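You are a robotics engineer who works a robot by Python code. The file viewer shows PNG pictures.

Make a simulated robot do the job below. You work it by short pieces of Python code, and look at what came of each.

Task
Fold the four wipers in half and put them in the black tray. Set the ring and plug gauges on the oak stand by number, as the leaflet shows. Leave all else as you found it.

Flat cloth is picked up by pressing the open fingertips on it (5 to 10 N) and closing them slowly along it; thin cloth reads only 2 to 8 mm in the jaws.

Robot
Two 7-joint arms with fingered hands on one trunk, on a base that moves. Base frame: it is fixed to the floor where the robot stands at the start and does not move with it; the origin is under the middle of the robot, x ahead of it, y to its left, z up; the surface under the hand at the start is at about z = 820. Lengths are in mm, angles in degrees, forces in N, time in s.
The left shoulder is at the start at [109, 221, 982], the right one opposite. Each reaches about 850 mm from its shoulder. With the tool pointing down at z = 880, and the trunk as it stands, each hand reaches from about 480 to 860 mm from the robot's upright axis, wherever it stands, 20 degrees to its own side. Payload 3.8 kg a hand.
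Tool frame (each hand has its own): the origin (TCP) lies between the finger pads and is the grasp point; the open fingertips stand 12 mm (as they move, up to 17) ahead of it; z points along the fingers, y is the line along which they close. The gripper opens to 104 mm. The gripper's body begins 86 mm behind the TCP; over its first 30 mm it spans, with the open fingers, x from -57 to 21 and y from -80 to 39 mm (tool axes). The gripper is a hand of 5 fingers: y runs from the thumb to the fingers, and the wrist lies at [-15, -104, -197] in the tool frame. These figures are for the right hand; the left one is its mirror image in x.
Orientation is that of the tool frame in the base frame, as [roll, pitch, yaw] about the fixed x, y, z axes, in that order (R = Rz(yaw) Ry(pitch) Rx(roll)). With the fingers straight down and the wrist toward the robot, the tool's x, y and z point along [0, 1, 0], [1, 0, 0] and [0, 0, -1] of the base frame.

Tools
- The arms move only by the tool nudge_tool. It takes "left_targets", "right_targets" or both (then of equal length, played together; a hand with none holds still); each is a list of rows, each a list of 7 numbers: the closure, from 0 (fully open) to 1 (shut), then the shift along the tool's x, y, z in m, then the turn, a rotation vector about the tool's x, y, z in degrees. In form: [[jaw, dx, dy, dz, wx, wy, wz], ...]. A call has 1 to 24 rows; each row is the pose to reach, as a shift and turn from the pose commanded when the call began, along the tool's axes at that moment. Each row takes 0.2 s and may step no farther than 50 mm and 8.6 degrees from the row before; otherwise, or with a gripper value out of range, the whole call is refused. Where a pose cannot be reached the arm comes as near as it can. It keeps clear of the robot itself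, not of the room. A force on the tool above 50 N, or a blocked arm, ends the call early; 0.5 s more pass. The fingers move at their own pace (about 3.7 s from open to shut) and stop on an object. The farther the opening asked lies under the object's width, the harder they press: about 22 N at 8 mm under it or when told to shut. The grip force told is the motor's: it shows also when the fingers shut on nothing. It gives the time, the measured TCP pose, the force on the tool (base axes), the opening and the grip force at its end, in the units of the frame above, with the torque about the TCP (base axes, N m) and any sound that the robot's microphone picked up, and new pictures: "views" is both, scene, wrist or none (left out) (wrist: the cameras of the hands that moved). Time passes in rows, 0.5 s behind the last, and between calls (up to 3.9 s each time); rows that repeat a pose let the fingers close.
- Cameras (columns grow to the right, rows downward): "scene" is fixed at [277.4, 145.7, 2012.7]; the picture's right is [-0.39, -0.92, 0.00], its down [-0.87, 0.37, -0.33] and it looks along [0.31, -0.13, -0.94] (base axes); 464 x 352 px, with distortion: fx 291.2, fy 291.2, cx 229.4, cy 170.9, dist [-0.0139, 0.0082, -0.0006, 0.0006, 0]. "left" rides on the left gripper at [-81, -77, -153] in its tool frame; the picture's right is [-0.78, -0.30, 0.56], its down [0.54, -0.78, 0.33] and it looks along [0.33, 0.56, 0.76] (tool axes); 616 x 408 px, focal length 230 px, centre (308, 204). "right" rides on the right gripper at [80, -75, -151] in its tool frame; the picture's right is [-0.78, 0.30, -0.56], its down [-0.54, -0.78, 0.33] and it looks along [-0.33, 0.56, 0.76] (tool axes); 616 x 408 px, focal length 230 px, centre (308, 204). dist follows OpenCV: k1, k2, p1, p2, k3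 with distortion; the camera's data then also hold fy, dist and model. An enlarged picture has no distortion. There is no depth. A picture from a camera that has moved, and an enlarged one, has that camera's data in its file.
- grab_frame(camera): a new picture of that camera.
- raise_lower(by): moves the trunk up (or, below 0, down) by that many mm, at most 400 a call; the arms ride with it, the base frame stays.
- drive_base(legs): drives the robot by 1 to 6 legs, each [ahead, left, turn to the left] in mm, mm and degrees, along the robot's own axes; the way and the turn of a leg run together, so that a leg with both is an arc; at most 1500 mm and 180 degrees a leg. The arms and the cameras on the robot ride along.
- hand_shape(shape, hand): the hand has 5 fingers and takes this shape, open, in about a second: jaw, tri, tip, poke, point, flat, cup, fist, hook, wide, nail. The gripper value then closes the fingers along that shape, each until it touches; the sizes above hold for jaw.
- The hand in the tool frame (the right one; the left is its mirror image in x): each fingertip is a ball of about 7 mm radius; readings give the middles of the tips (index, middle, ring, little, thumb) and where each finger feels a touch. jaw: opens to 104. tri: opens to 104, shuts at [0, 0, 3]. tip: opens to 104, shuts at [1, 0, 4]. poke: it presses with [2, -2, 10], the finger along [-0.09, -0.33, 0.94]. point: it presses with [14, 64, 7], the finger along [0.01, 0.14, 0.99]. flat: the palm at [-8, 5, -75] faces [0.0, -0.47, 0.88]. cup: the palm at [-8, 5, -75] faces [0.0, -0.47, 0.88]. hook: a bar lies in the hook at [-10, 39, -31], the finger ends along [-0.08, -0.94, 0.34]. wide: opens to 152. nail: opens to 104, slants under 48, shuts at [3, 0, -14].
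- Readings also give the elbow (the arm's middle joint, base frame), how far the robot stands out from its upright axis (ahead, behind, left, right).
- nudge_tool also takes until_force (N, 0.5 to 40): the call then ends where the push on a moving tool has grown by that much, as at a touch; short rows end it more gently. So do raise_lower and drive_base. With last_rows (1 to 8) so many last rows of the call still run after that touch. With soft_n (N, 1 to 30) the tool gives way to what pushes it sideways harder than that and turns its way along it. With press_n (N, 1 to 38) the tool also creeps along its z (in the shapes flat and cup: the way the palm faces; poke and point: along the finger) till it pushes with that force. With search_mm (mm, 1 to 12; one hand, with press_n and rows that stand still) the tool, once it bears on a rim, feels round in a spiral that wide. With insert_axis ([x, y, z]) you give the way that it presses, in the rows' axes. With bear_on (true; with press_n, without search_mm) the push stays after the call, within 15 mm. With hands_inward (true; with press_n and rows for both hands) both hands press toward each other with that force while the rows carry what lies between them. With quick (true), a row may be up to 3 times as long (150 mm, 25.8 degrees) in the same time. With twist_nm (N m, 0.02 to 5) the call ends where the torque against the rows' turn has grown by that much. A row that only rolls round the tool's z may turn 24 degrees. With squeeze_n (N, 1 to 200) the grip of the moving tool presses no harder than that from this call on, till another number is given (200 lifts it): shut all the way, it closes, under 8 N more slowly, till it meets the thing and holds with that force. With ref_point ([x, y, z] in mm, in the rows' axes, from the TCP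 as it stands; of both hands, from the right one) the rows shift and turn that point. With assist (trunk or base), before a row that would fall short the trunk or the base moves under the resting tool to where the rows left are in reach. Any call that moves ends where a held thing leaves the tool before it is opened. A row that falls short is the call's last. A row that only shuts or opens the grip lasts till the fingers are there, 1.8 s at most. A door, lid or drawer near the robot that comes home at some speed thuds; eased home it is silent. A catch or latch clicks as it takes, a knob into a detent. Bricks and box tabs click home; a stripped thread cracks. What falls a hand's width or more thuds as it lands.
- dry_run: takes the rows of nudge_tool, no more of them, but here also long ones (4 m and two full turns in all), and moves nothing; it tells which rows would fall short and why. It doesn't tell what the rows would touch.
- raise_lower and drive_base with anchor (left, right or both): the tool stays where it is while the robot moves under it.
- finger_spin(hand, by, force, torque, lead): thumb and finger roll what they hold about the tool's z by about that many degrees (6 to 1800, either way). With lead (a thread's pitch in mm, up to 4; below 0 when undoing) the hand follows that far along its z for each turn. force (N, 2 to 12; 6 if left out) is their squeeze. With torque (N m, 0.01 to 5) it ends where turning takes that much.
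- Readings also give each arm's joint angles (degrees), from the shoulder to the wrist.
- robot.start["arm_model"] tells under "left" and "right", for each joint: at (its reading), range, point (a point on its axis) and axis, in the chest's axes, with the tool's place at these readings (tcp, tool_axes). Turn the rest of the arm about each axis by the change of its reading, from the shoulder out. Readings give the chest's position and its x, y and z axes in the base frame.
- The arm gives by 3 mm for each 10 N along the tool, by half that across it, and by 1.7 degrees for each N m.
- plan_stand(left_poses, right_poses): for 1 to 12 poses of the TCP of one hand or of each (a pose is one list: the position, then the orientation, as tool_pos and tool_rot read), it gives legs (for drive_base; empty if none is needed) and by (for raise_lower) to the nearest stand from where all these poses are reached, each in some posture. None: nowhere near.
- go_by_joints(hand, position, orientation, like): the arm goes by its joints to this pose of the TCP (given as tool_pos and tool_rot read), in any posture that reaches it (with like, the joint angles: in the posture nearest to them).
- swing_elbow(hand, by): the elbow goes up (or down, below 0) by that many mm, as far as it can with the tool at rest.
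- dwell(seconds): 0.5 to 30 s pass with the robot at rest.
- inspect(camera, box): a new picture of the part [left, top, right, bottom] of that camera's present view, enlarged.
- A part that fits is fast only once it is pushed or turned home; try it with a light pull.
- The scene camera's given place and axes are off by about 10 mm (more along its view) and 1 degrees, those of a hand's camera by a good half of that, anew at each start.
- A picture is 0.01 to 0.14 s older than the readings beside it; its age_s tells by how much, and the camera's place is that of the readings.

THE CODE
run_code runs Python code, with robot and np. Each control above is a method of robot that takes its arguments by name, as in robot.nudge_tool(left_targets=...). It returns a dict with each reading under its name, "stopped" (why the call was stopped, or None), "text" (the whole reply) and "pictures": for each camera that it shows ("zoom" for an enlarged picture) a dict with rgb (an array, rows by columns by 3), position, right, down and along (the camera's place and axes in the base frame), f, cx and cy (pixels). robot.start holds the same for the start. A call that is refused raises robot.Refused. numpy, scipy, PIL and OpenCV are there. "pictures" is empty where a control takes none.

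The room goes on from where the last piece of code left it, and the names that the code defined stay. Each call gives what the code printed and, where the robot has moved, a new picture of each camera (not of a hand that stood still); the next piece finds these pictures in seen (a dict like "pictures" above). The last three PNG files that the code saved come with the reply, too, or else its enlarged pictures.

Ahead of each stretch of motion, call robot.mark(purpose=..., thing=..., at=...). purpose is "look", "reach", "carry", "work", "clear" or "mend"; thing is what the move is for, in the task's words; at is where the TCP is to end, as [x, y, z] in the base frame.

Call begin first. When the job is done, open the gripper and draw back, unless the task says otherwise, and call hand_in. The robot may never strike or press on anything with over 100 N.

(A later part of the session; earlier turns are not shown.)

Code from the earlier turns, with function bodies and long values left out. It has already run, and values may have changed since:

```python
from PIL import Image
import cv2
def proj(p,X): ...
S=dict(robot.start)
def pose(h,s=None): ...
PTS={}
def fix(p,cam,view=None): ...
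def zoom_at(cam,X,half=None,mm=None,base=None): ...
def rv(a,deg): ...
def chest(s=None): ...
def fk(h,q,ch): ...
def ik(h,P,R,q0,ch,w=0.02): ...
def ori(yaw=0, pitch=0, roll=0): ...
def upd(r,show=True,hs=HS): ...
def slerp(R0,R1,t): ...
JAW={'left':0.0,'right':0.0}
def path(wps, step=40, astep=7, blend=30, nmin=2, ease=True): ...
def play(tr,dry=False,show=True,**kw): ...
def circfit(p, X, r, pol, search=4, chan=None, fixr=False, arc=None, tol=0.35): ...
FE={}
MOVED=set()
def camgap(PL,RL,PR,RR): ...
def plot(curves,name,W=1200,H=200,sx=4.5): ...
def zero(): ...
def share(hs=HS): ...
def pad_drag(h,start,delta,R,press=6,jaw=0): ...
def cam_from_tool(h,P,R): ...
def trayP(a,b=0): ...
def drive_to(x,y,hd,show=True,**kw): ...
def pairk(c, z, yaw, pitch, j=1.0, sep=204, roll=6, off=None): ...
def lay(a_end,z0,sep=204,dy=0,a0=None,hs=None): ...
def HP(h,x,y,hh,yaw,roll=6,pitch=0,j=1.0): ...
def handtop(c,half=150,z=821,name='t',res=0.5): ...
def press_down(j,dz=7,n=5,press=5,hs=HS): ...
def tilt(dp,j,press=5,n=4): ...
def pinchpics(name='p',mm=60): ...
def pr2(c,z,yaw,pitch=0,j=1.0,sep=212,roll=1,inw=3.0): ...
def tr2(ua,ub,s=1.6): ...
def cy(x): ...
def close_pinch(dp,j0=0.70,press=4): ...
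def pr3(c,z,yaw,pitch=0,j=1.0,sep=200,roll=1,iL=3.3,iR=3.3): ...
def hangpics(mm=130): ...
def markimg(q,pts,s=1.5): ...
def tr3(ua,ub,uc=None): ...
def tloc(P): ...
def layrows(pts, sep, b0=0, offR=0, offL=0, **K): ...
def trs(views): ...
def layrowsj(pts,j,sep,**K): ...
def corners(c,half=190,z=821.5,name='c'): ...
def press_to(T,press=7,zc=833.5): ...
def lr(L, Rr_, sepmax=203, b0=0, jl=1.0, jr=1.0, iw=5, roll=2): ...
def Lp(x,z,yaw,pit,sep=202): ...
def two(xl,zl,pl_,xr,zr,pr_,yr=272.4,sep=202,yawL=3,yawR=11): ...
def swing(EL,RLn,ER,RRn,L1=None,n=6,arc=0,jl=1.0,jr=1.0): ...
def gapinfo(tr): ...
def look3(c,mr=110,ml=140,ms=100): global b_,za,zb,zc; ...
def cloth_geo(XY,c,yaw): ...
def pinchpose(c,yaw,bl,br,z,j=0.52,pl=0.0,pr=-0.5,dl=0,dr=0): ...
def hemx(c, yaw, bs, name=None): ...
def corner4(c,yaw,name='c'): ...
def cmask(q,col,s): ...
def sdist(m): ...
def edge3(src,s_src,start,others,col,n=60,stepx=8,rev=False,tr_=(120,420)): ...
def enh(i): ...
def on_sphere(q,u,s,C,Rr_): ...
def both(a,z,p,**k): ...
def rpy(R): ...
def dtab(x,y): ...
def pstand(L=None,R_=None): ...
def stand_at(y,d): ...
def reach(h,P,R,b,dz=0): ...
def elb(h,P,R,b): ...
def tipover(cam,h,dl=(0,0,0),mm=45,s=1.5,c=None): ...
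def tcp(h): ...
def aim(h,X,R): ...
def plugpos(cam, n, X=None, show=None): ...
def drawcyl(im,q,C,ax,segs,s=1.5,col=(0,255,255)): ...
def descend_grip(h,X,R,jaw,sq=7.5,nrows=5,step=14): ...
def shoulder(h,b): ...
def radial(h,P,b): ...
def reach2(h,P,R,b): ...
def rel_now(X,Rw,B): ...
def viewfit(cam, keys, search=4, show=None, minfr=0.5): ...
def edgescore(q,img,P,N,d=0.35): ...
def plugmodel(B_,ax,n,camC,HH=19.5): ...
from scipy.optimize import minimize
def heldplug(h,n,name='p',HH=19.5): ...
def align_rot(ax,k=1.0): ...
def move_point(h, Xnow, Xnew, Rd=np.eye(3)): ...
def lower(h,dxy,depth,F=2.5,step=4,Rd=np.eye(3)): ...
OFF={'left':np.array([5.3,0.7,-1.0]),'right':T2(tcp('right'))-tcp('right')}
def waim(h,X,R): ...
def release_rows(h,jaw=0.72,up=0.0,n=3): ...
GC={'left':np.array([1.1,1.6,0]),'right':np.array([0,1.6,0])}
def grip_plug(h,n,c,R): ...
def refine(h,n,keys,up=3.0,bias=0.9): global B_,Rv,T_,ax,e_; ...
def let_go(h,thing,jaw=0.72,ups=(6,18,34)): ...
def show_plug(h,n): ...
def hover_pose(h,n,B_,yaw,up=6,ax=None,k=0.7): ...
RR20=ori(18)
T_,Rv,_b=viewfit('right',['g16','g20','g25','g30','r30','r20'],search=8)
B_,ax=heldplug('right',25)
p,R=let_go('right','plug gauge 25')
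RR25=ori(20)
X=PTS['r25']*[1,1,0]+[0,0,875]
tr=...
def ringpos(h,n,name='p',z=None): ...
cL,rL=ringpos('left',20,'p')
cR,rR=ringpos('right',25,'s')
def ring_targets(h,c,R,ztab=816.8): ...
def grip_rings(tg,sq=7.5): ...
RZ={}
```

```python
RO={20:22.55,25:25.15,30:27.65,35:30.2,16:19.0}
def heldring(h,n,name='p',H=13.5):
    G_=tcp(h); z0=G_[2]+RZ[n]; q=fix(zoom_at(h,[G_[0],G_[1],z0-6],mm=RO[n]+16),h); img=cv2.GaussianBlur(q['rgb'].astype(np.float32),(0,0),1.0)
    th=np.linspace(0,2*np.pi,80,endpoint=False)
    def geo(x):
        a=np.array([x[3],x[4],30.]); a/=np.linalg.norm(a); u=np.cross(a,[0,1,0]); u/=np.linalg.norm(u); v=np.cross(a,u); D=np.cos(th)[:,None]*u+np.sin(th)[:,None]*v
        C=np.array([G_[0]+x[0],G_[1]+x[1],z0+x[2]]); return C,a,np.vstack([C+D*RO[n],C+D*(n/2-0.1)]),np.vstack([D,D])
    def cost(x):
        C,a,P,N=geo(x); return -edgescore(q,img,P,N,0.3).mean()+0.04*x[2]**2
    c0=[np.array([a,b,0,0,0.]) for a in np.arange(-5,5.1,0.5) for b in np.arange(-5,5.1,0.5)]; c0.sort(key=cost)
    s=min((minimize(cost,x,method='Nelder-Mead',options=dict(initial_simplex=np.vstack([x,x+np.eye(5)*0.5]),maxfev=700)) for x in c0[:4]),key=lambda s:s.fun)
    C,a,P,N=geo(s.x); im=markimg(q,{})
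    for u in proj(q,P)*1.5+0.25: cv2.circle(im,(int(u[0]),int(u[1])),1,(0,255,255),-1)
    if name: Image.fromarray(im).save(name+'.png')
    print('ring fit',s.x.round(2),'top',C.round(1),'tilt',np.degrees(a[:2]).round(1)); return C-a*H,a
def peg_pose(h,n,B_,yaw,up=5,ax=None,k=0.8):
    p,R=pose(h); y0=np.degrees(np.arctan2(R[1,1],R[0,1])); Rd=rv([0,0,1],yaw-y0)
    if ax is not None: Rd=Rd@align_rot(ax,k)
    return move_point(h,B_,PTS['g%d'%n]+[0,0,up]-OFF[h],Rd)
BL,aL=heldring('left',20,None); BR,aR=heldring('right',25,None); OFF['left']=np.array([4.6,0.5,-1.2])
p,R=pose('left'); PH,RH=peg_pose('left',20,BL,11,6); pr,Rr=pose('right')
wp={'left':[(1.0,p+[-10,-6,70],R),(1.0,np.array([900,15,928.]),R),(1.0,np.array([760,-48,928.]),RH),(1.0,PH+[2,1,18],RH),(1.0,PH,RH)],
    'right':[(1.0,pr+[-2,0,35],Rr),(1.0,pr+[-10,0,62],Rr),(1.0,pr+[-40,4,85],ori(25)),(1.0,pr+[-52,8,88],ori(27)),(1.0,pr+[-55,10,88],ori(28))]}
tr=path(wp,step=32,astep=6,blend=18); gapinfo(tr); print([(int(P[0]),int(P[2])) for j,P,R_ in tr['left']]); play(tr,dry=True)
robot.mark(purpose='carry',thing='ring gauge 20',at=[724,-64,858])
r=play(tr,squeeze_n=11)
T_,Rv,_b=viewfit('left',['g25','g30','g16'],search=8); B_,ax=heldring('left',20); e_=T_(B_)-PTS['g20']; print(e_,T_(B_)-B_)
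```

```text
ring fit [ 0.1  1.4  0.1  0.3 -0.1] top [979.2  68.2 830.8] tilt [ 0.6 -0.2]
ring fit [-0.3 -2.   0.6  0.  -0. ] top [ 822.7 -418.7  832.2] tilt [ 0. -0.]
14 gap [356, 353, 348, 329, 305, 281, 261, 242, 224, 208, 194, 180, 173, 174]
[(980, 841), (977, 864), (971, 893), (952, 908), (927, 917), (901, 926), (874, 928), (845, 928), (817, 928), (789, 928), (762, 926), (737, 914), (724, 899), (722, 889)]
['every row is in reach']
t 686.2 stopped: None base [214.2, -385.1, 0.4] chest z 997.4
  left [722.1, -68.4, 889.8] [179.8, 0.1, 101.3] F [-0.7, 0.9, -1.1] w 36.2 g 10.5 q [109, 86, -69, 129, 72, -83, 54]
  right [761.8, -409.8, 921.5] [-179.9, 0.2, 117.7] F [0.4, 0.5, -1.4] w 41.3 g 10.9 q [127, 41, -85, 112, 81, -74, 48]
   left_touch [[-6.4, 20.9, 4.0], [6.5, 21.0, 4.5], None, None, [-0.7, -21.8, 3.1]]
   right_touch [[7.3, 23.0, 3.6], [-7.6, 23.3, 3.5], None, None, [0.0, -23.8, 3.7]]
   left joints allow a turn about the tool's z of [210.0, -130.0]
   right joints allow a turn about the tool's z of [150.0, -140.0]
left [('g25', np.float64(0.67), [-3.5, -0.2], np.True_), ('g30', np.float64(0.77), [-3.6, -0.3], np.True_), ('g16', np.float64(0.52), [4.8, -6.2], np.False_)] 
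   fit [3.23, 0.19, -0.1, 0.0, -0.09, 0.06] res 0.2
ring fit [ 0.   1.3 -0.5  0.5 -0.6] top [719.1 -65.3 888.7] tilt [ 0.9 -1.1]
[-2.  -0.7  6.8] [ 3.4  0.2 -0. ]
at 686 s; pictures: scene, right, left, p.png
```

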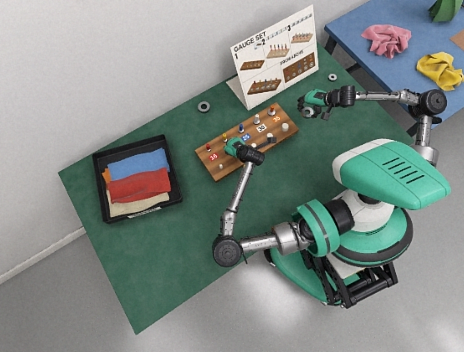

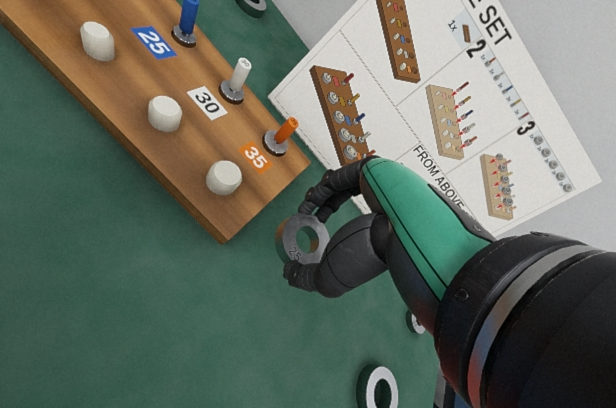

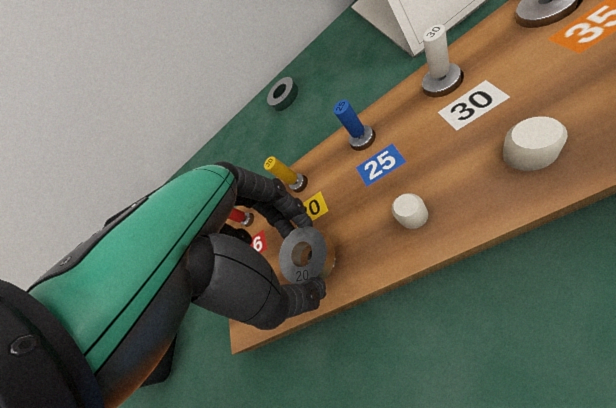

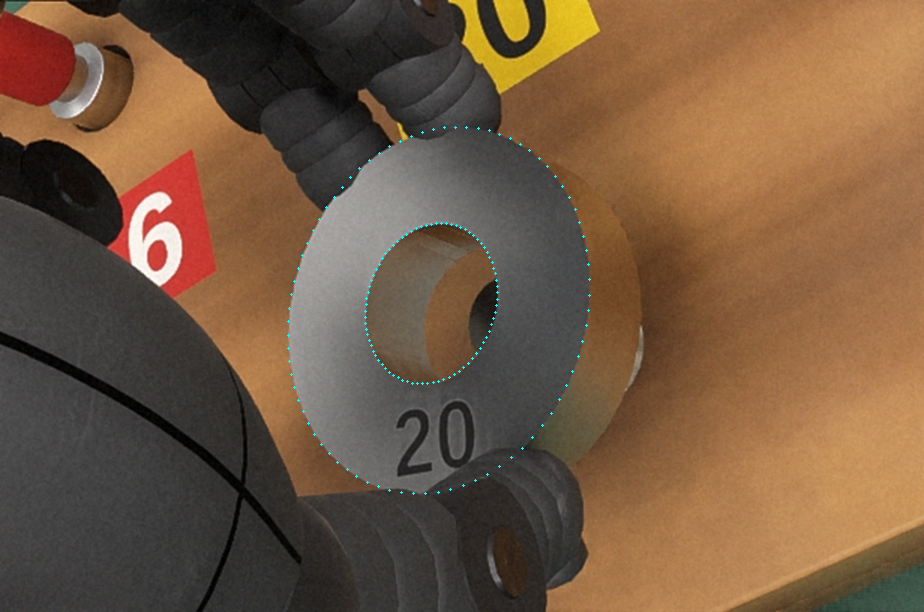

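```python
def pegcheck(h,n,off,name='s'):
    X=PTS['g%d'%n]-off; q=fix(zoom_at(h,X+[0,0,3],mm=RO[n]+6),h); im=np.clip(markimg(q,{})*1.35,0,255).astype(np.uint8); rt=FE['g%d'%n]['r']
    drawcyl(im,q,X,[0,0,1],[(0,rt),(-23.6,n/2-1.5)],col=(0,255,0)); drawcyl(im,q,B_,ax,[(0,n/2-0.1),(0,RO[n])]); Image.fromarray(im).save(name+'.png')
pegcheck('left',20,T_(B_)-B_)
```

```text
at 686 s; pictures: s.png
```

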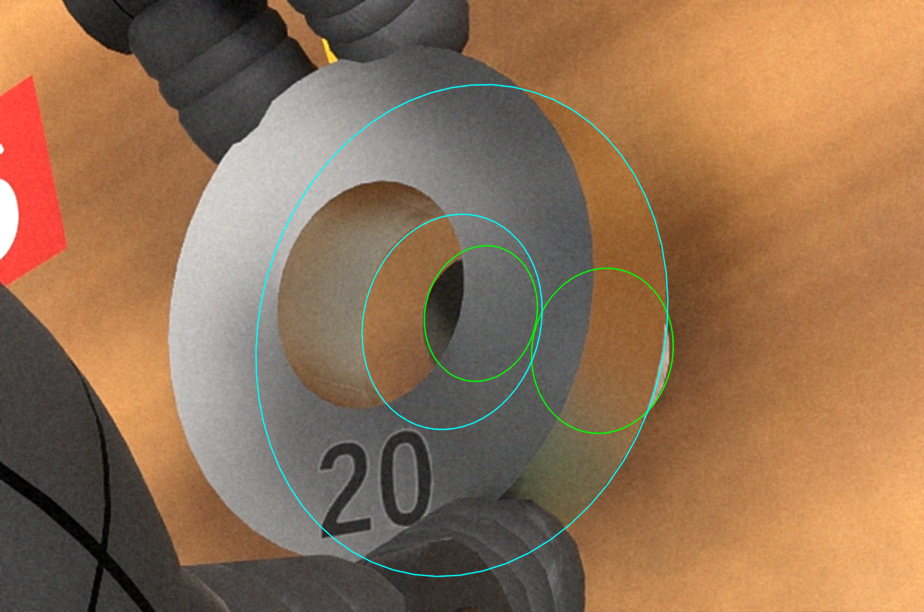

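```python
OFF['left']=T_(B_)-B_
r=lower('left',-e_[:2],35,F=3.0,step=4.5)
B_,ax=heldring('left',20); print(B_+OFF['left']-PTS['g20'])
```

```text
t 688.6 stopped: stopped in row 9 (left hand): the force on the tool changed by as much as was asked; the commanded pose now lies on the row's line, as far along as the tool got base [214.2, -385.1, 0.4] chest z 997.4
  left [724.5, -67.2, 860.7] [179.8, 0.1, 101.3] F [-0.3, 0.7, -0.1] w 36.2 g 11.4 q [106, 87, -71, 130, 69, -79, 55]
   left_touch [[-5.7, 21.3, 4.4], [7.2, 20.7, 3.8], None, None, [0.7, -22.0, 2.9]]
   right_touch [[5.9, 22.9, 3.4], [-8.1, 23.7, 3.6], None, None, [-1.1, -24.0, 3.4]]
   left joints allow a turn about the tool's z of [210.0, -130.0]
   stopped in row 9 (left hand) the force on the tool changed by as much as was asked; the commanded pose now lies on the row's line, as far along as the tool got
went [  2.4   1.2 -29.1] [[-5.7, 21.3, 4.4], [7.2, 20.7, 3.8], None, None, [0.7, -22.0, 2.9]]
ring fit [ 0.1  1.7 -0.4  0.2 -0.3] top [721.6 -63.8 859.7] tilt [ 0.5 -0.6]
[  0.5   0.7 -22.2]
at 689 s; pictures: scene, left, p.png
```

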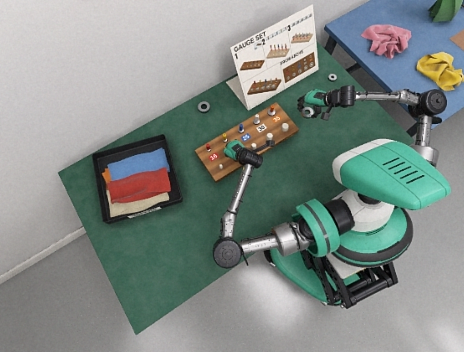

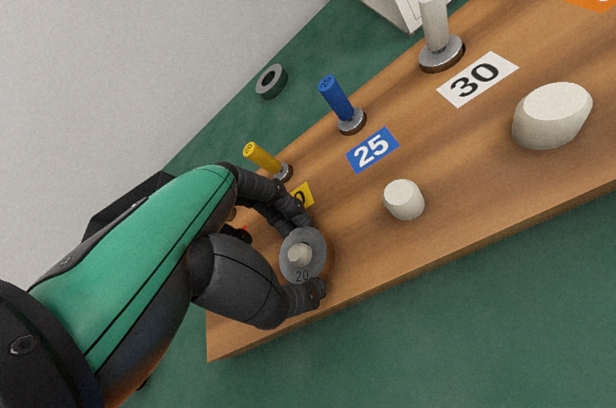

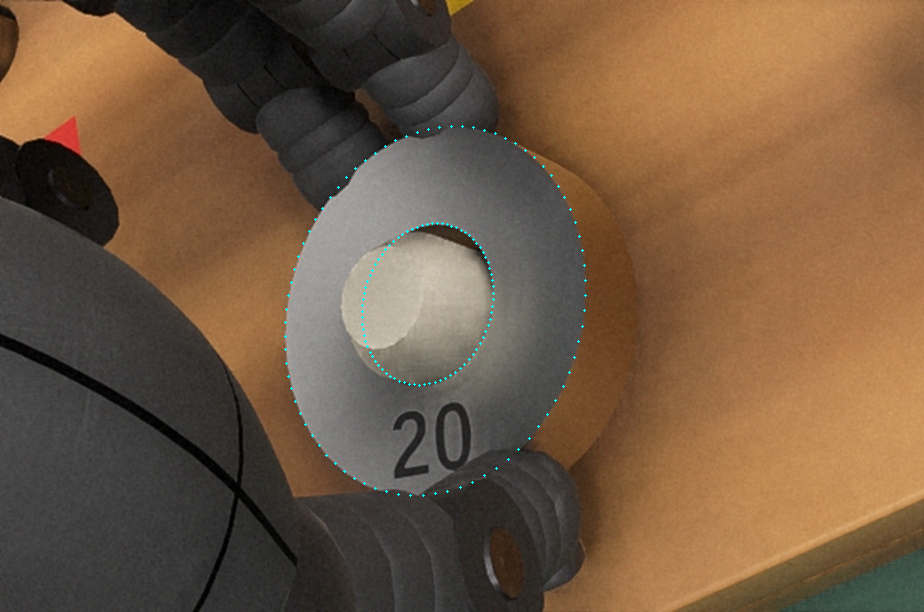

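```python
def armpts(h,P,R,q0=None):
    q,e1,e2=ik(h,np.array(P,float),R,np.array(S[h+'_joint angles']) if q0 is None else q0,chest()); p,r_,J=fk(h,q,chest())
    segs=[(J[1],J[3],55),(J[3],J[5],45),(J[5],p+r_@[0,-10,-90],45),(p+r_@[(-83 if h=='left' else 83),-86,-162],)*2+(22,),(J[3],J[3],65)]
    return q,e1,segs
def armgap(PL,RL,PR,RR):
    qa,ea,A=armpts('left',PL,RL); qb,eb,Bq=armpts('right',PR,RR); best=(1e9,)
    for i,(a0,a1,ra) in enumerate(A):
        for j,(b0,b1,rb) in enumerate(Bq):
            t=np.linspace(0,1,12)[:,None]; d=np.linalg.norm((a0+t*(a1-a0))[:,None]-(b0+t*(b1-b0))[None],axis=2).min()-ra-rb
            if d<best[0]: best=(round(d),i,j)
    return best,round(ea,1),round(eb,1),qa.round().tolist()
BR,aR=heldring('right',25,None); OFF['right']=np.array([5.6,-1.3,-1.3])
for yl in (10,20):
  for yr in (25,32,42):
    RR30=ori(yl); X30=PTS['r30']*[1,1,0]+[0,0,875]; PH,RH=peg_pose('right',25,BR,yr,6,aR)
    print(yl,yr,armgap(waim('left',X30,RR30),RR30,PH,RH),armgap(waim('left',X30-[0,0,45],RR30),RR30,PH-[0,0,30],RH)[:3])
```

```text
ring fit [-0.1 -2.6  0.4  0.  -0.5] top [ 766.8 -408.2  920.1] tilt [ 0.1 -0.9]
10 25 ((-26, 4, 3), np.float64(0.1), np.float64(0.0), [115.0, 25.0, -74.0, 26.0, 69.0, -65.0, 10.0]) ((-17, 4, 3), np.float64(0.1), np.float64(0.0))
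10 32 ((-16, 4, 3), np.float64(0.1), np.float64(0.0), [115.0, 25.0, -74.0, 26.0, 69.0, -65.0, 10.0]) ((-5, 4, 3), np.float64(0.1), np.float64(0.0))
10 42 ((2, 4, 3), np.float64(0.1), np.float64(0.0), [115.0, 25.0, -74.0, 26.0, 69.0, -65.0, 10.0]) ((14, 4, 3), np.float64(0.1), np.float64(0.0))
20 25 ((-30, 4, 3), np.float64(0.1), np.float64(0.0), [116.0, 25.0, -77.0, 28.0, 64.0, -67.0, 24.0]) ((-22, 4, 3), np.float64(0.1), np.float64(0.0))
20 32 ((-20, 4, 3), np.float64(0.1), np.float64(0.0), [116.0, 25.0, -77.0, 28.0, 64.0, -67.0, 24.0]) ((-10, 4, 3), np.float64(0.1), np.float64(0.0))
20 42 ((-2, 4, 3), np.float64(0.1), np.float64(0.0), [116.0, 25.0, -77.0, 28.0, 64.0, -67.0, 24.0]) ((9, 4, 3), np.float64(0.1), np.float64(0.0))
at 689 s; pictures: 1577_zoom.png
```

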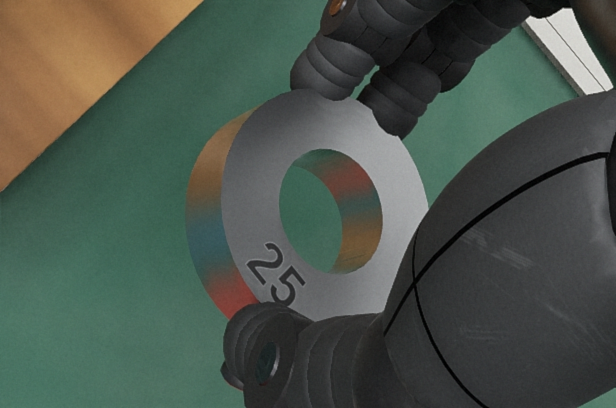

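```python
p,R=let_go('left','ring gauge 20',jaw=0.46,ups=(6,20,40))
RR30=ori(10); X30=PTS['r30']*[1,1,0]+[0,0,875]; OFF['left']=np.array([6.0,1.8,-1.2])
robot.mark(purpose='reach',thing='ring gauge 30',at=[1026,-24,832])
tr=path({'left':[(0.44,p+[14,2,66],R),(0.36,np.array([900,-42,930.]),RR30),(0.33,waim('left',X30+[-22,-3,26],RR30),RR30),(0.33,waim('left',X30,RR30),RR30)]},step=36,astep=6,blend=18); print([(int(P[0]),int(P[2])) for j,P,R_ in tr['left']])
play(tr,dry=True); r=play(tr); cL,rL=ringpos('left',30,'p')
print(ik('left',ring_targets('left',cL,RR30),RR30,np.array(S['left_joint angles']),chest()))
```

```text
released None
[(730, 910), (745, 924), (776, 927), (809, 928), (841, 928), (873, 929), (905, 927), (936, 920), (968, 911), (998, 901), (1015, 885), (1022, 877)]
['every row is in reach']
t 694.2 stopped: None base [214.2, -385.1, 0.4] chest z 996.9
  left [1022.3, -28.5, 876.1] [-179.6, 0.0, 99.8] F [-0.5, 0.5, 0.4] w 71.3 g 0.0 q [114, 26, -70, 29, 66, -67, 11]
   right_touch [[5.8, 22.9, 4.1], [-8.4, 24.2, 4.0], None, None, [-2.2, -23.7, 3.2]]
   left joints allow a turn about the tool's z of [10.0, -30.0]
r30 [1019.5  -24.9  833.4] r 27.54 1.0 bore [ 0.  -0.1  0. ] 14.86 1.0 world [1025.5  -23.1  832.2] tcp [1019.3  -26.6  875.2]
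(array([108.5,  29.9, -70.6,  35.5,  64.7, -63.3,  15. ]), np.float64(0.003609200292781305), np.float64(0.0017111077422831491))
at 694 s; pictures: scene, left, p.png
```

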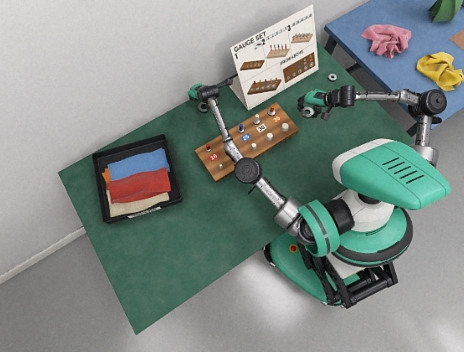

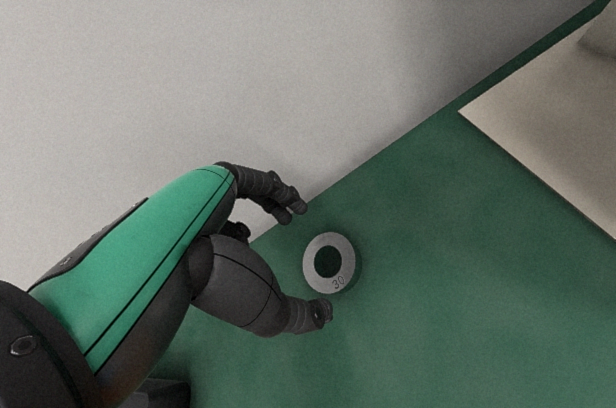

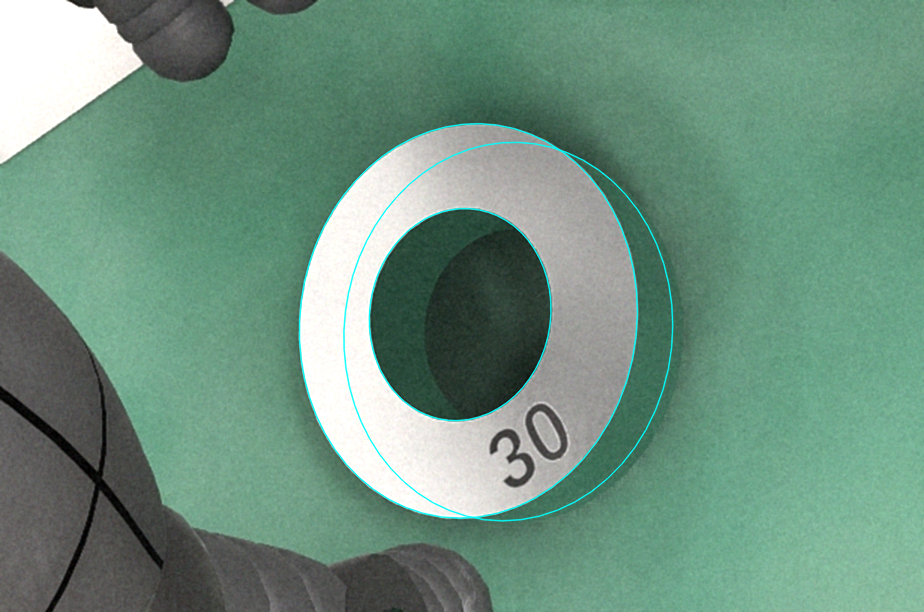

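```python
r=grip_rings({'left':(cL,RR30,30,0.35)})
if not r['stopped'] and S['left_grasp_force']>4:
    BL,aL=heldring('left',30,None,H=15.5); OFF['left']=np.array([3.2,-0.5,-0.6])
    p,R=pose('left'); PH,RH=peg_pose('left',30,BL,-6,6)
    wp={'left':[(1.0,p+[-14,-6,72],R),(1.0,np.array([915,-100,930.]),R),(1.0,np.array([790,-205,930.]),RH),(1.0,PH+[2,1,20],RH),(1.0,PH,RH)]}
    tr=path(wp,step=32,astep=6,blend=18); print([(int(P[0]),int(P[1]),int(P[2])) for j,P,R_ in tr['left']]); print(armgap(PH,RH,*pose('right')),armgap(PH-[0,0,30],RH,*pose('right')),armgap(tr['left'][-5][1],tr['left'][-5][2],*pose('right'))); play(tr,dry=True)
```

```text
descent None [array([1022.5,  -27.4,  830.8])]
t 699.5 stopped: None base [214.2, -385.1, 0.4] chest z 996.9
  left [1022.3, -27.6, 830.7] [179.9, 0.1, 99.8] F [-0.7, 1.0, 1.2] w 47.5 g 7.9 q [108, 30, -70, 35, 64, -63, 14]
   left_mean force [-0.36, 0.97, 1.39]
   left_touch [[-7.9, 24.7, 4.9], [6.8, 24.3, 4.4], None, None, [-0.6, -30.7, 5.2]]
   right_mean force [0.18, 0.68, -1.38]
   right_touch [[5.8, 22.5, 4.4], [-7.2, 24.5, 4.3], None, None, [-0.5, -24.5, 2.4]]
   left joints allow a turn about the tool's z of [20.0, -40.0]
left [[-9.4, 30.7, 4.8], [9.4, 30.2, 4.4], [0.4, -34.1, 3.1]]
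ring fit [-0.4  0.8 -0.4  0.3 -0.2] top [1018.9  -25.   833.1] tilt [ 0.5 -0.4]
[(1020, -28, 840), (1016, -30, 862), (1009, -33, 891), (993, -44, 907), (969, -60, 913), (946, -77, 920), (922, -94, 927), (899, -112, 930), (876, -132, 930), (853, -151, 930), (831, -170, 930), (808, -189, 930), (786, -207, 926), (765, -224, 913), (755, -232, 898), (754, -232, 888)]
((34, 3, 3), np.float64(0.0), np.float64(0.0), [107.0, 57.0, -67.0, 124.0, 68.0, -88.0, 57.0]) ((51, 3, 3), np.float64(0.0), np.float64(0.0), [103.0, 58.0, -69.0, 125.0, 64.0, -85.0, 58.0]) ((86, 3, 3), np.float64(0.0), np.float64(0.0), [110.0, 55.0, -66.0, 110.0, 70.0, -88.0, 46.0])
['every row is in reach']
at 699 s; pictures: scene, left, 1587_zoom.png
```

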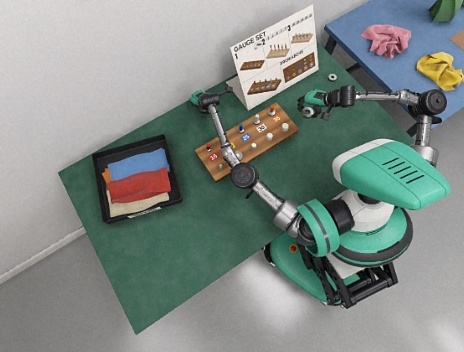

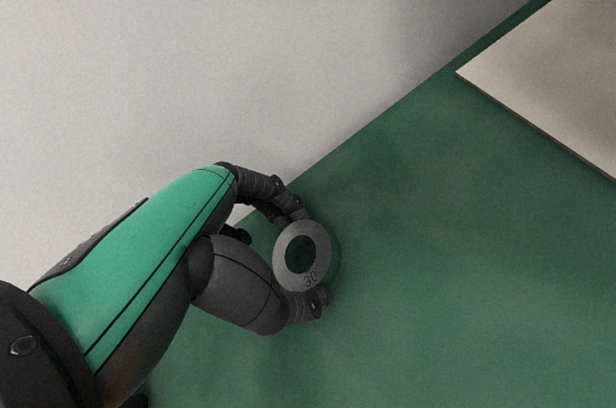

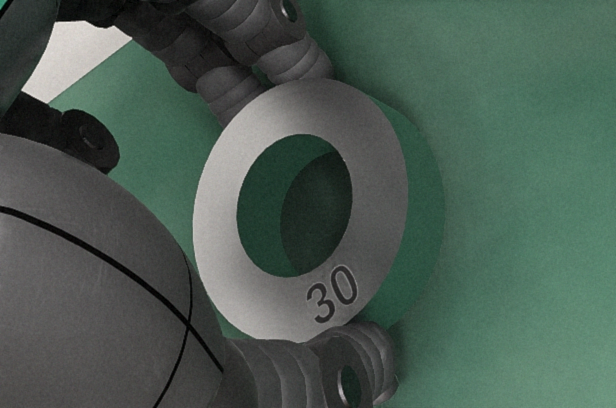

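```python
robot.mark(purpose='carry',thing='ring gauge 30',at=[755,-230,858])
r=play(tr,squeeze_n=12); MOVED|={'r20','r25','r30','h16','h20','h25','h30','h35'}
T_,Rv,_b=viewfit('left',['g25','g35','r35'],search=7); B_,ax=heldring('left',30,H=15.5); e_=T_(B_)-PTS['g30']; print(e_,T_(B_)-B_); pegcheck('left',30,T_(B_)-B_)
```

```text
t 703.1 stopped: None base [214.2, -385.1, 0.4] chest z 997.4
  left [755.7, -234.2, 887.7] [179.7, -0.2, 84.5] F [-0.1, 0.9, -1.9] w 45.6 g 11.9 q [109, 57, -70, 124, 68, -87, 58]
   left_touch [[-7.8, 24.9, 4.0], [6.9, 24.9, 4.4], None, None, [-0.4, -28.2, 3.4]]
   right_touch [[6.6, 23.5, 3.9], [-8.1, 24.1, 3.5], None, None, [-1.2, -24.0, 3.1]]
   left joints allow a turn about the tool's z of [200.0, -140.0]
left [('g25', np.float64(0.37), [-2.2, 2.7], np.False_), ('g35', np.float64(0.81), [-1.8, 0.5], np.True_)] 
   fit [1.15, -0.43, 0.63, -0.02, -0.06, -0.01] res 0.1
ring fit [-0.2  0.7 -0.5 -0.1 -0.1] top [ 753.2 -230.9  889.9] tilt [-0.2 -0.1]
[-0.5 -1.6  6.8] [ 1.3 -0.5  0.7]
at 703 s; pictures: scene, left, p.png, s.png
```

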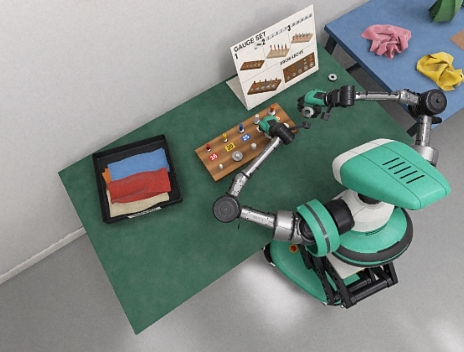

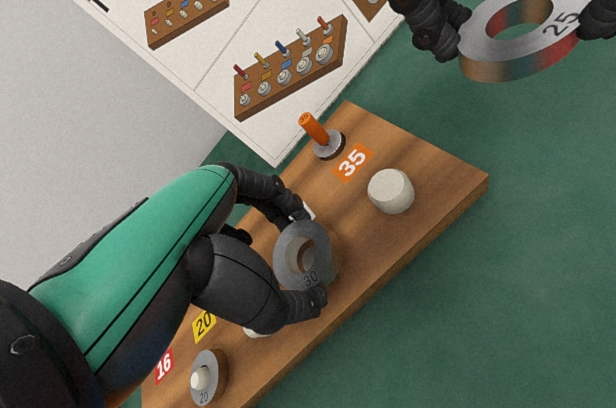

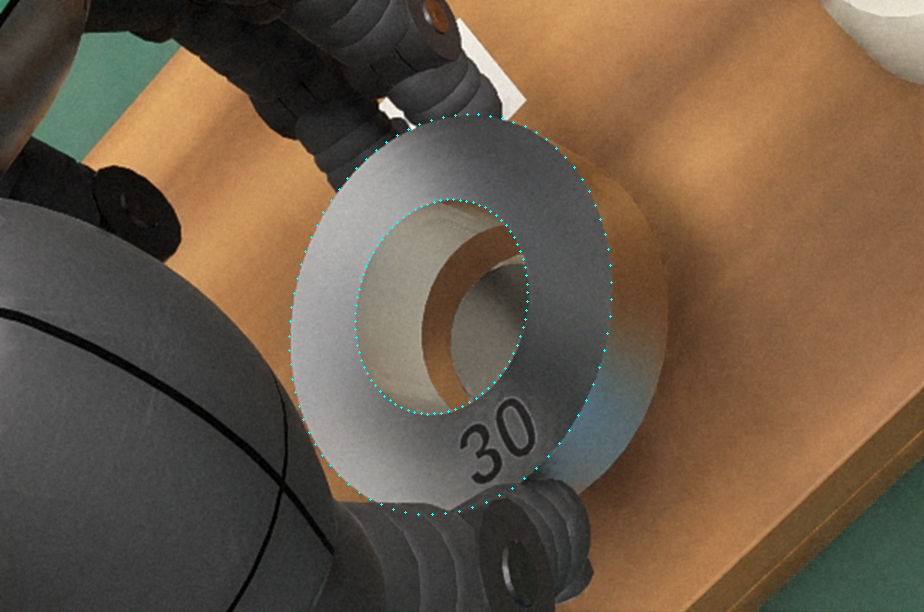

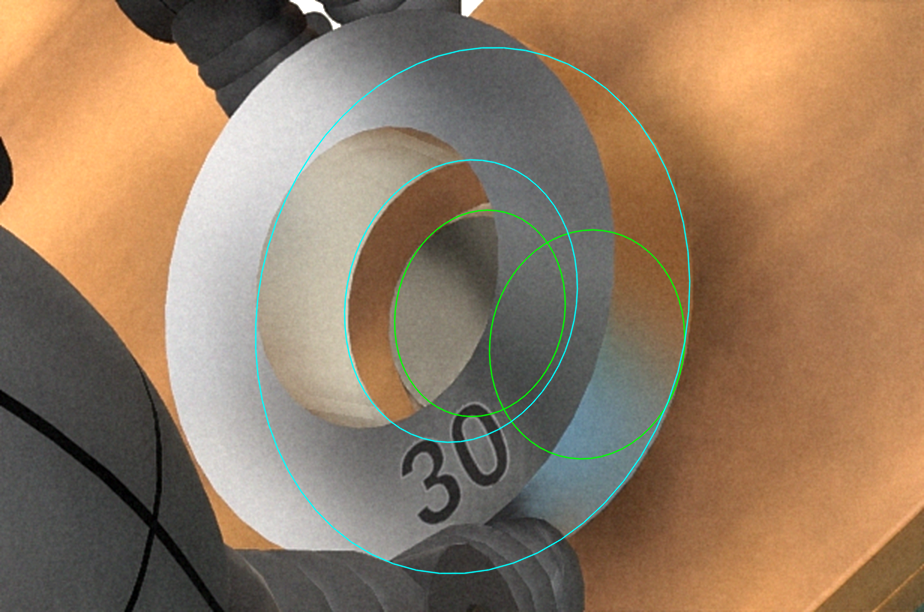

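```python
OFF['left']=T_(B_)-B_
r=lower('left',[0.0,1.6],35,F=3.2,step=4.5)
B_,ax=heldring('left',30,H=15.5); print(B_+OFF['left']-PTS['g30'])
```

```text
t 705.4 stopped: stopped in row 9 (left hand): the force on the tool changed by as much as was asked; the commanded pose now lies on the row's line, as far along as the tool got base [214.2, -385.1, 0.4] chest z 997.4
  left [755.2, -232.4, 859.9] [179.8, -0.2, 84.4] F [-0.5, 0.4, -0.9] w 45.9 g 11.7 q [106, 58, -71, 125, 64, -84, 59]
   left_touch [[-8.6, 26.2, 4.5], [5.6, 25.2, 3.5], None, None, [-1.0, -27.6, 3.1]]
   right_touch [[6.5, 22.7, 4.4], [-7.6, 24.1, 4.0], None, None, [-0.7, -24.6, 3.0]]
   left joints allow a turn about the tool's z of [210.0, -140.0]
   stopped in row 9 (left hand) the force on the tool changed by as much as was asked; the commanded pose now lies on the row's line, as far along as the tool got
went [ -0.5   1.8 -27.8] [[-8.6, 26.2, 4.5], [5.6, 25.2, 3.5], None, None, [-1.0, -27.6, 3.1]]
ring fit [-0.1  0.1 -0.3  0.1 -0.2] top [ 752.7 -229.8  862.4] tilt [ 0.1 -0.4]
[ -1.   -0.4 -20.8]
at 705 s; pictures: scene, left, p.png
```

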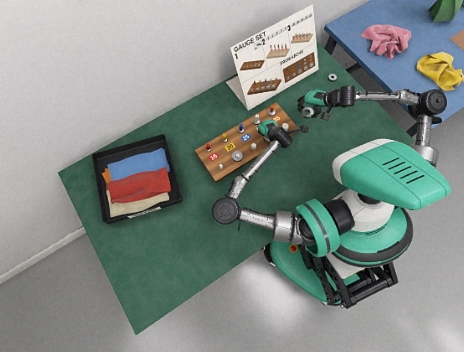

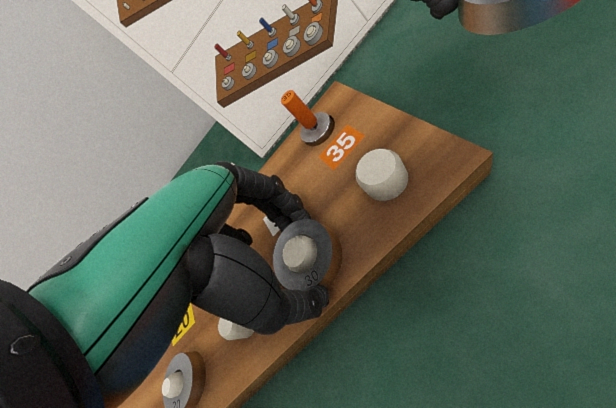

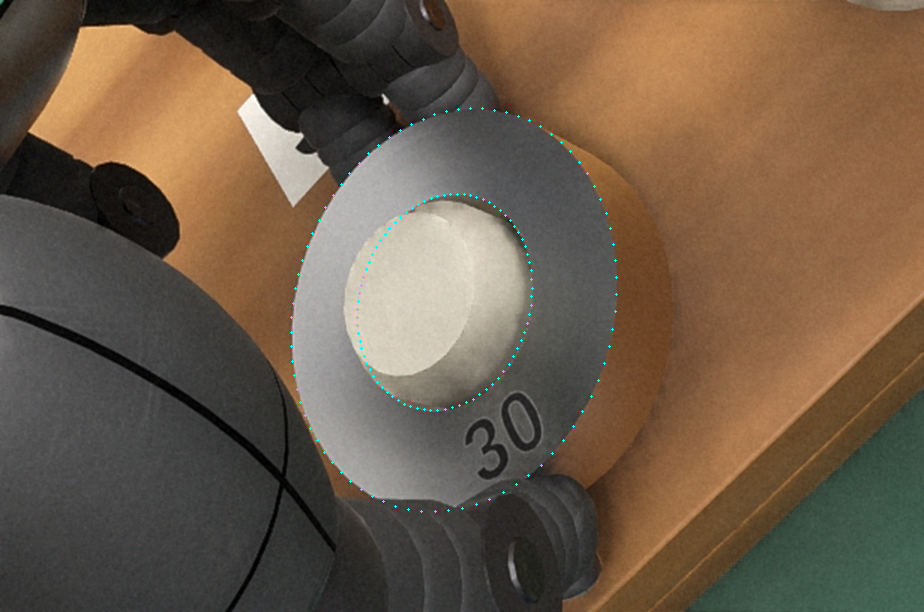

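```python
p,R=let_go('left','ring gauge 30',jaw=0.36,ups=(6,20,40))
BR,aR=heldring('right',25,None,H=14); OFF['right']=np.array([5.6,-1.2,-1.3]); pr,Rr=pose('right'); PH,RH=peg_pose('right',25,BR,32,6,aR)
RP=ori(22)
wp={'left':[(0.36,p+[-14,40,70],R),(0.36,np.array([690,-40,960.]),slerp(R,RP,0.55)),(0.36,np.array([655,70,975.]),slerp(R,RP,0.9)),(0.36,np.array([640,100,980.]),RP)],
    'right':[(1.0,pr+[-3,25,0],Rr),(1.0,np.array([742,-235,920.]),RH),(1.0,PH+[0,-4,20],RH),(1.0,PH,RH)]}
tr=path(wp,step=36,astep=6,blend=20); gapinfo(tr); print([armgap(a[1],a[2],b[1],b[2])[0][0] for a,b in list(zip(tr['left'],tr['right']))[::3]]); play(tr,dry=True)
robot.mark(purpose='carry',thing='ring gauge 25',at=[740,-147,858])
r=play(tr)
T_,Rv,_b=viewfit('right',['g16','g20','g30','g35'],search=8); B_,ax=heldring('right',25,H=14); e_=T_(B_)-PTS['g25']; print(e_,T_(B_)-B_); pegcheck('right',25,T_(B_)-B_)
```

```text
released None
ring fit [-0.2 -2.4  0.2 -0.2  0.8] top [ 766.8 -408.1  919.9] tilt [-0.3  1.5]
13 gap [34, 39, 43, 42, 43, 43, 45, 50, 57, 64, 76, 96, 107]
[30, 38, 41, 60, 103]
['every row is in reach']
t 710.9 stopped: None base [214.2, -385.1, 0.4] chest z 997.3
  left [640.9, 100.3, 980.4] [-179.8, 0.3, 111.8] F [0.0, 0.7, -0.1] w 67.0 g 0.0 q [114, 105, -58, 117, 86, -92, 32]
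  right [728.9, -147.2, 891.4] [179.5, -1.0, 121.8] F [0.6, 0.7, -1.4] w 41.0 g 11.2 q [127, -6, -88, 80, 75, -71, 60]
   right_touch [[7.1, 22.5, 3.9], [-8.3, 25.0, 4.0], None, None, [-0.7, -24.3, 3.1]]
   left joints allow a turn about the tool's z of [100.0, -40.0]
   right joints allow a turn about the tool's z of [40.0, -90.0]
right [('g16', np.float64(0.63), [-5.2, -0.0], np.True_), ('g20', np.float64(1.0), [-4.8, -0.4], np.True_), ('g30', np.float64(0.96), [-4.4, -0.9], np.True_), ('g35', np.float64(0.93), [-4.3, -1.1], np.True_)] 
   fit [4.85, 0.6, -0.81, 0.03, -0.08, -0.09] res 0.3
ring fit [-0.5 -2.7  0.2  0.1 -0.9] top [ 733.6 -145.6  890.1] tilt [ 0.2 -1.7]
[-1.1  2.2  7.2] [ 5.1  0.5 -0.6]
at 711 s; pictures: scene, right, left, p.png, s.png
```

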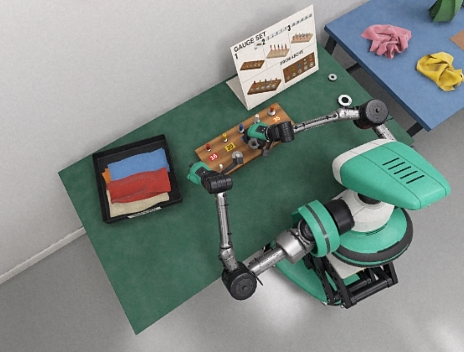

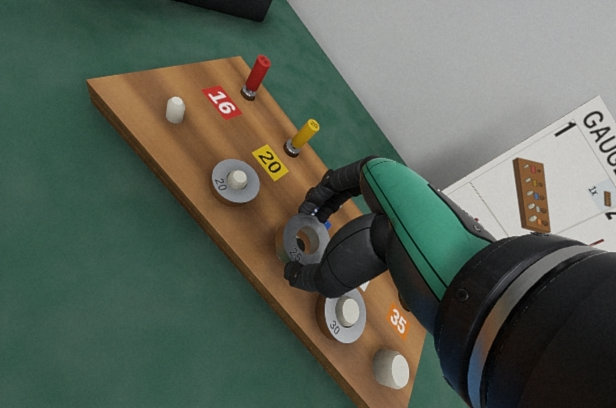

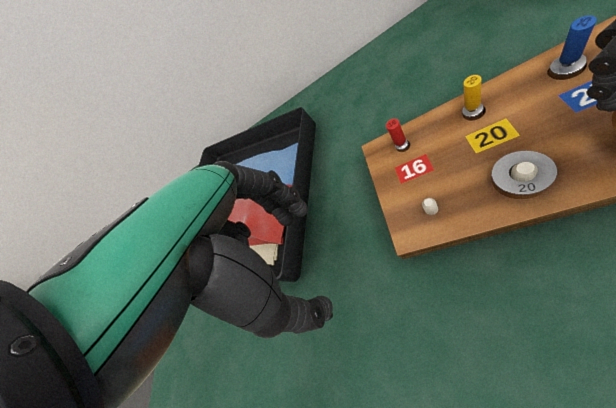

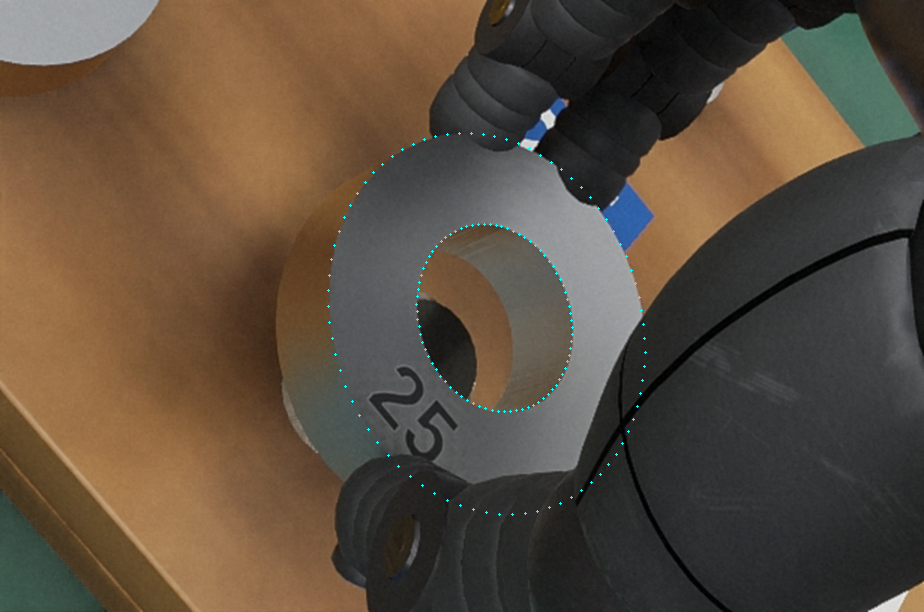

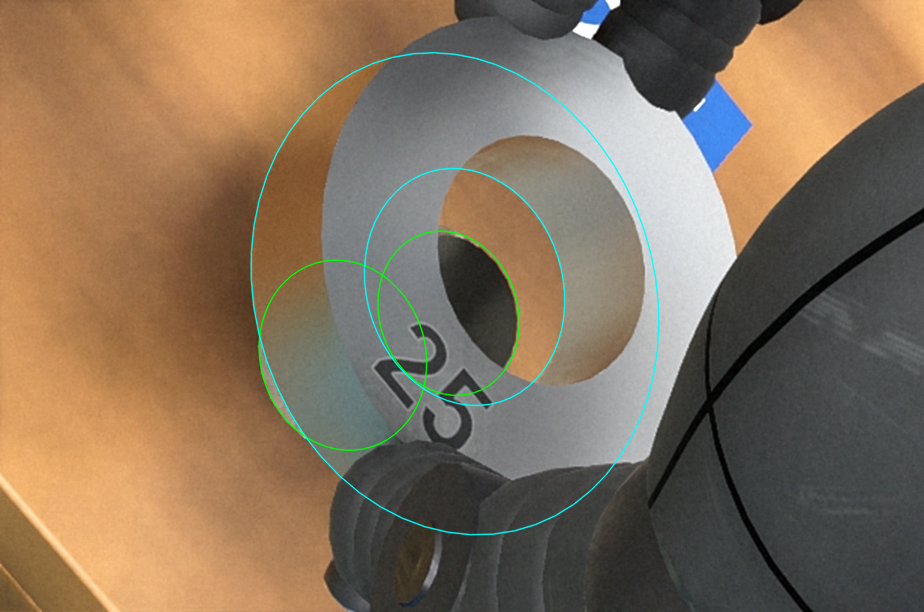

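```python
import inspect
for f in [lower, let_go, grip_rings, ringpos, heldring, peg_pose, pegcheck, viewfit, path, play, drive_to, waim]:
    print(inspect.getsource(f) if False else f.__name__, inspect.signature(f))
print(e_, T_(B_)-B_)
OFF['right']=T_(B_)-B_
robot.mark(purpose='carry',thing='ring gauge 25',at=[730,-149,862])
r=lower('right',-e_[:2],35,F=3.2,step=4.5)
print(tcp('right'))
```

```text
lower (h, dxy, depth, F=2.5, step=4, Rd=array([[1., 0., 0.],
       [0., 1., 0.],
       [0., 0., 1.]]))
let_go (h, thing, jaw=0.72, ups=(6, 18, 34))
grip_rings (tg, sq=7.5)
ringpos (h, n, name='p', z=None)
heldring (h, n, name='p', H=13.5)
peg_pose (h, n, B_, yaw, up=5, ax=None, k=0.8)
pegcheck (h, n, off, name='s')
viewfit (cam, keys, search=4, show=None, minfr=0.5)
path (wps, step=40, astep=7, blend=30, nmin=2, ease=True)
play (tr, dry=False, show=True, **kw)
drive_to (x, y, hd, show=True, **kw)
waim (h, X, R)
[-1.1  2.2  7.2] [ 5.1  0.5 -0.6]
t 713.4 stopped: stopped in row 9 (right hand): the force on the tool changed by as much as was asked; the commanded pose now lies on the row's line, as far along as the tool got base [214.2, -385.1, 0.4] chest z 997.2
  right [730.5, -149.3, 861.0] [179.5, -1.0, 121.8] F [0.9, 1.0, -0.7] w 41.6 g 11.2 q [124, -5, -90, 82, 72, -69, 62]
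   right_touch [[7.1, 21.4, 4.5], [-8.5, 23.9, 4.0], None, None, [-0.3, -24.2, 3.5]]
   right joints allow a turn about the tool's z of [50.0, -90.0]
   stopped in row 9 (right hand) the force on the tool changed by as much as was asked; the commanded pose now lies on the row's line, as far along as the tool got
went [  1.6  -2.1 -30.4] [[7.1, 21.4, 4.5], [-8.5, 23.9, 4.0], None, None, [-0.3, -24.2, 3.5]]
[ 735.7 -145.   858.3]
at 713 s; pictures: scene, right
```

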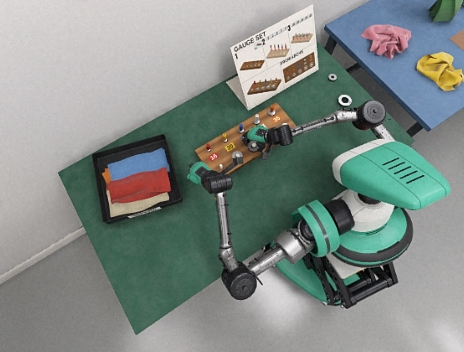

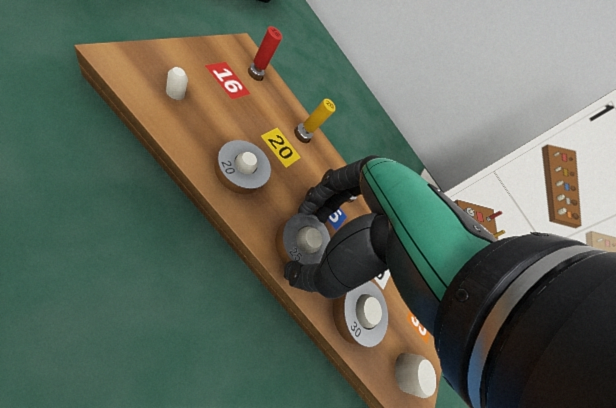

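```python
r=let_go('right','ring gauge 25',jaw=0.40,ups=(6,20,42,64))
print(pose('right'), tcp('right'))
print({k:v for k,v in PTS.items() if k[0] in 'rg'})
print(RZ)
```

```text
released None
(array([ 730.2, -149.6,  925.3]), array([[-0.5,  0.8, -0. ],
       [ 0.8,  0.5,  0. ],
       [ 0. ,  0. , -1. ]])) [ 735.4 -145.3  922.6]
{'r_fl': array([ 712.7, -406.2,  819.9]), 'r_fr': array([ 741.5, -653.4,  819.9]), 'r_nr': array([ 490.6, -680.4,  819.8]), 'r20': array([985.9,  70.3, 829.4]), 'r30': array([1025.9,  -23.9,  832.2]), 'r25': array([ 828.4, -418.7,  830.4]), 'r16': array([ 936.5, -659. ,  829. ]), 'r35': array([ 798.7, -647. ,  833. ]), 'g16': array([709.1,  18.7, 868.3]), 'g20': array([724.3, -64.1, 868.3]), 'g25': array([ 739.7, -147. ,  868.3]), 'g30': array([ 755. , -229.7,  868.3]), 'g35': array([ 770.5, -312.4,  868.3])}
{20: np.float64(0.26777955482884863), 25: np.float64(1.2184849674672478), 30: np.float64(3.6362736722556974)}
at 716 s; pictures: scene, right
```

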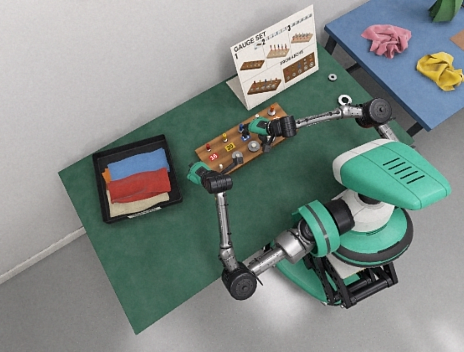

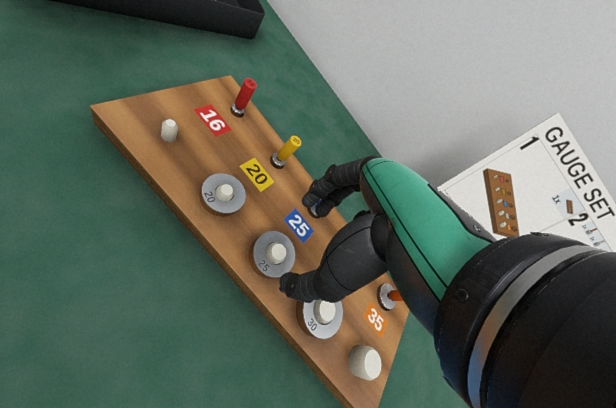

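```python
h='right'
OFF[h]=np.array([3.,0,-1])
R35=ori(-6,0,0)
P0,R0=pose(h)
Ph=waim(h,PTS['r35']*[1,1,0]+[0,0,878],R35)
print(Ph, R35)
tr=path({h:[(0.34,np.array([770,-430,925.]),slerp(R0,R35,0.6)),(0.27,Ph,R35)]},step=40,blend=40)
play(tr,dry=True)
print(type(tr), {k:len(v) for k,v in tr.items()} if isinstance(tr,dict) else None)
```

```text
[ 789.  -647.2  881.8] [[ 0.1  1.   0. ]
 [ 1.  -0.1  0. ]
 [ 0.   0.  -1. ]]
['every row is in reach']
<class 'dict'> {'right': 15}
at 716 s; pictures: scene
```

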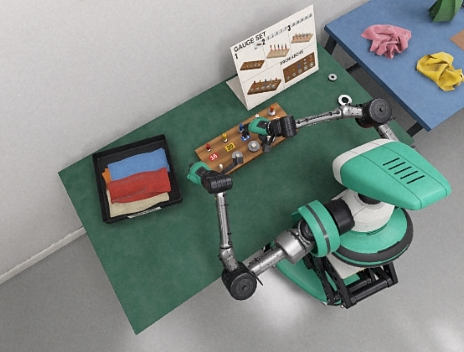

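```python
robot.mark(purpose='reach',thing='ring gauge 35',at=Ph.tolist())
r=play(tr)
c,rr=ringpos(h,35,'p')
print(c,rr)
```

```text
t 719.8 stopped: None base [214.2, -385.1, 0.4] chest z 997.3
  right [789.4, -647.3, 881.4] [-179.7, -0.1, 84.1] F [0.7, 0.8, -0.1] w 74.8 g 0.1 q [127, 71, -92, 118, 72, -78, 54]
   right joints allow a turn about the tool's z of [140.0, -190.0]
r35 [ 795.8 -644.4  834. ] r 30.53 0.93 bore [-0.   0.1  0. ] 17.61 0.91 world [ 798.8 -644.4  833. ] tcp [ 796.1 -647.1  878.5]
[ 795.8 -644.4  834. ] 30.528410874562624
at 720 s; pictures: scene, right, p.png
```

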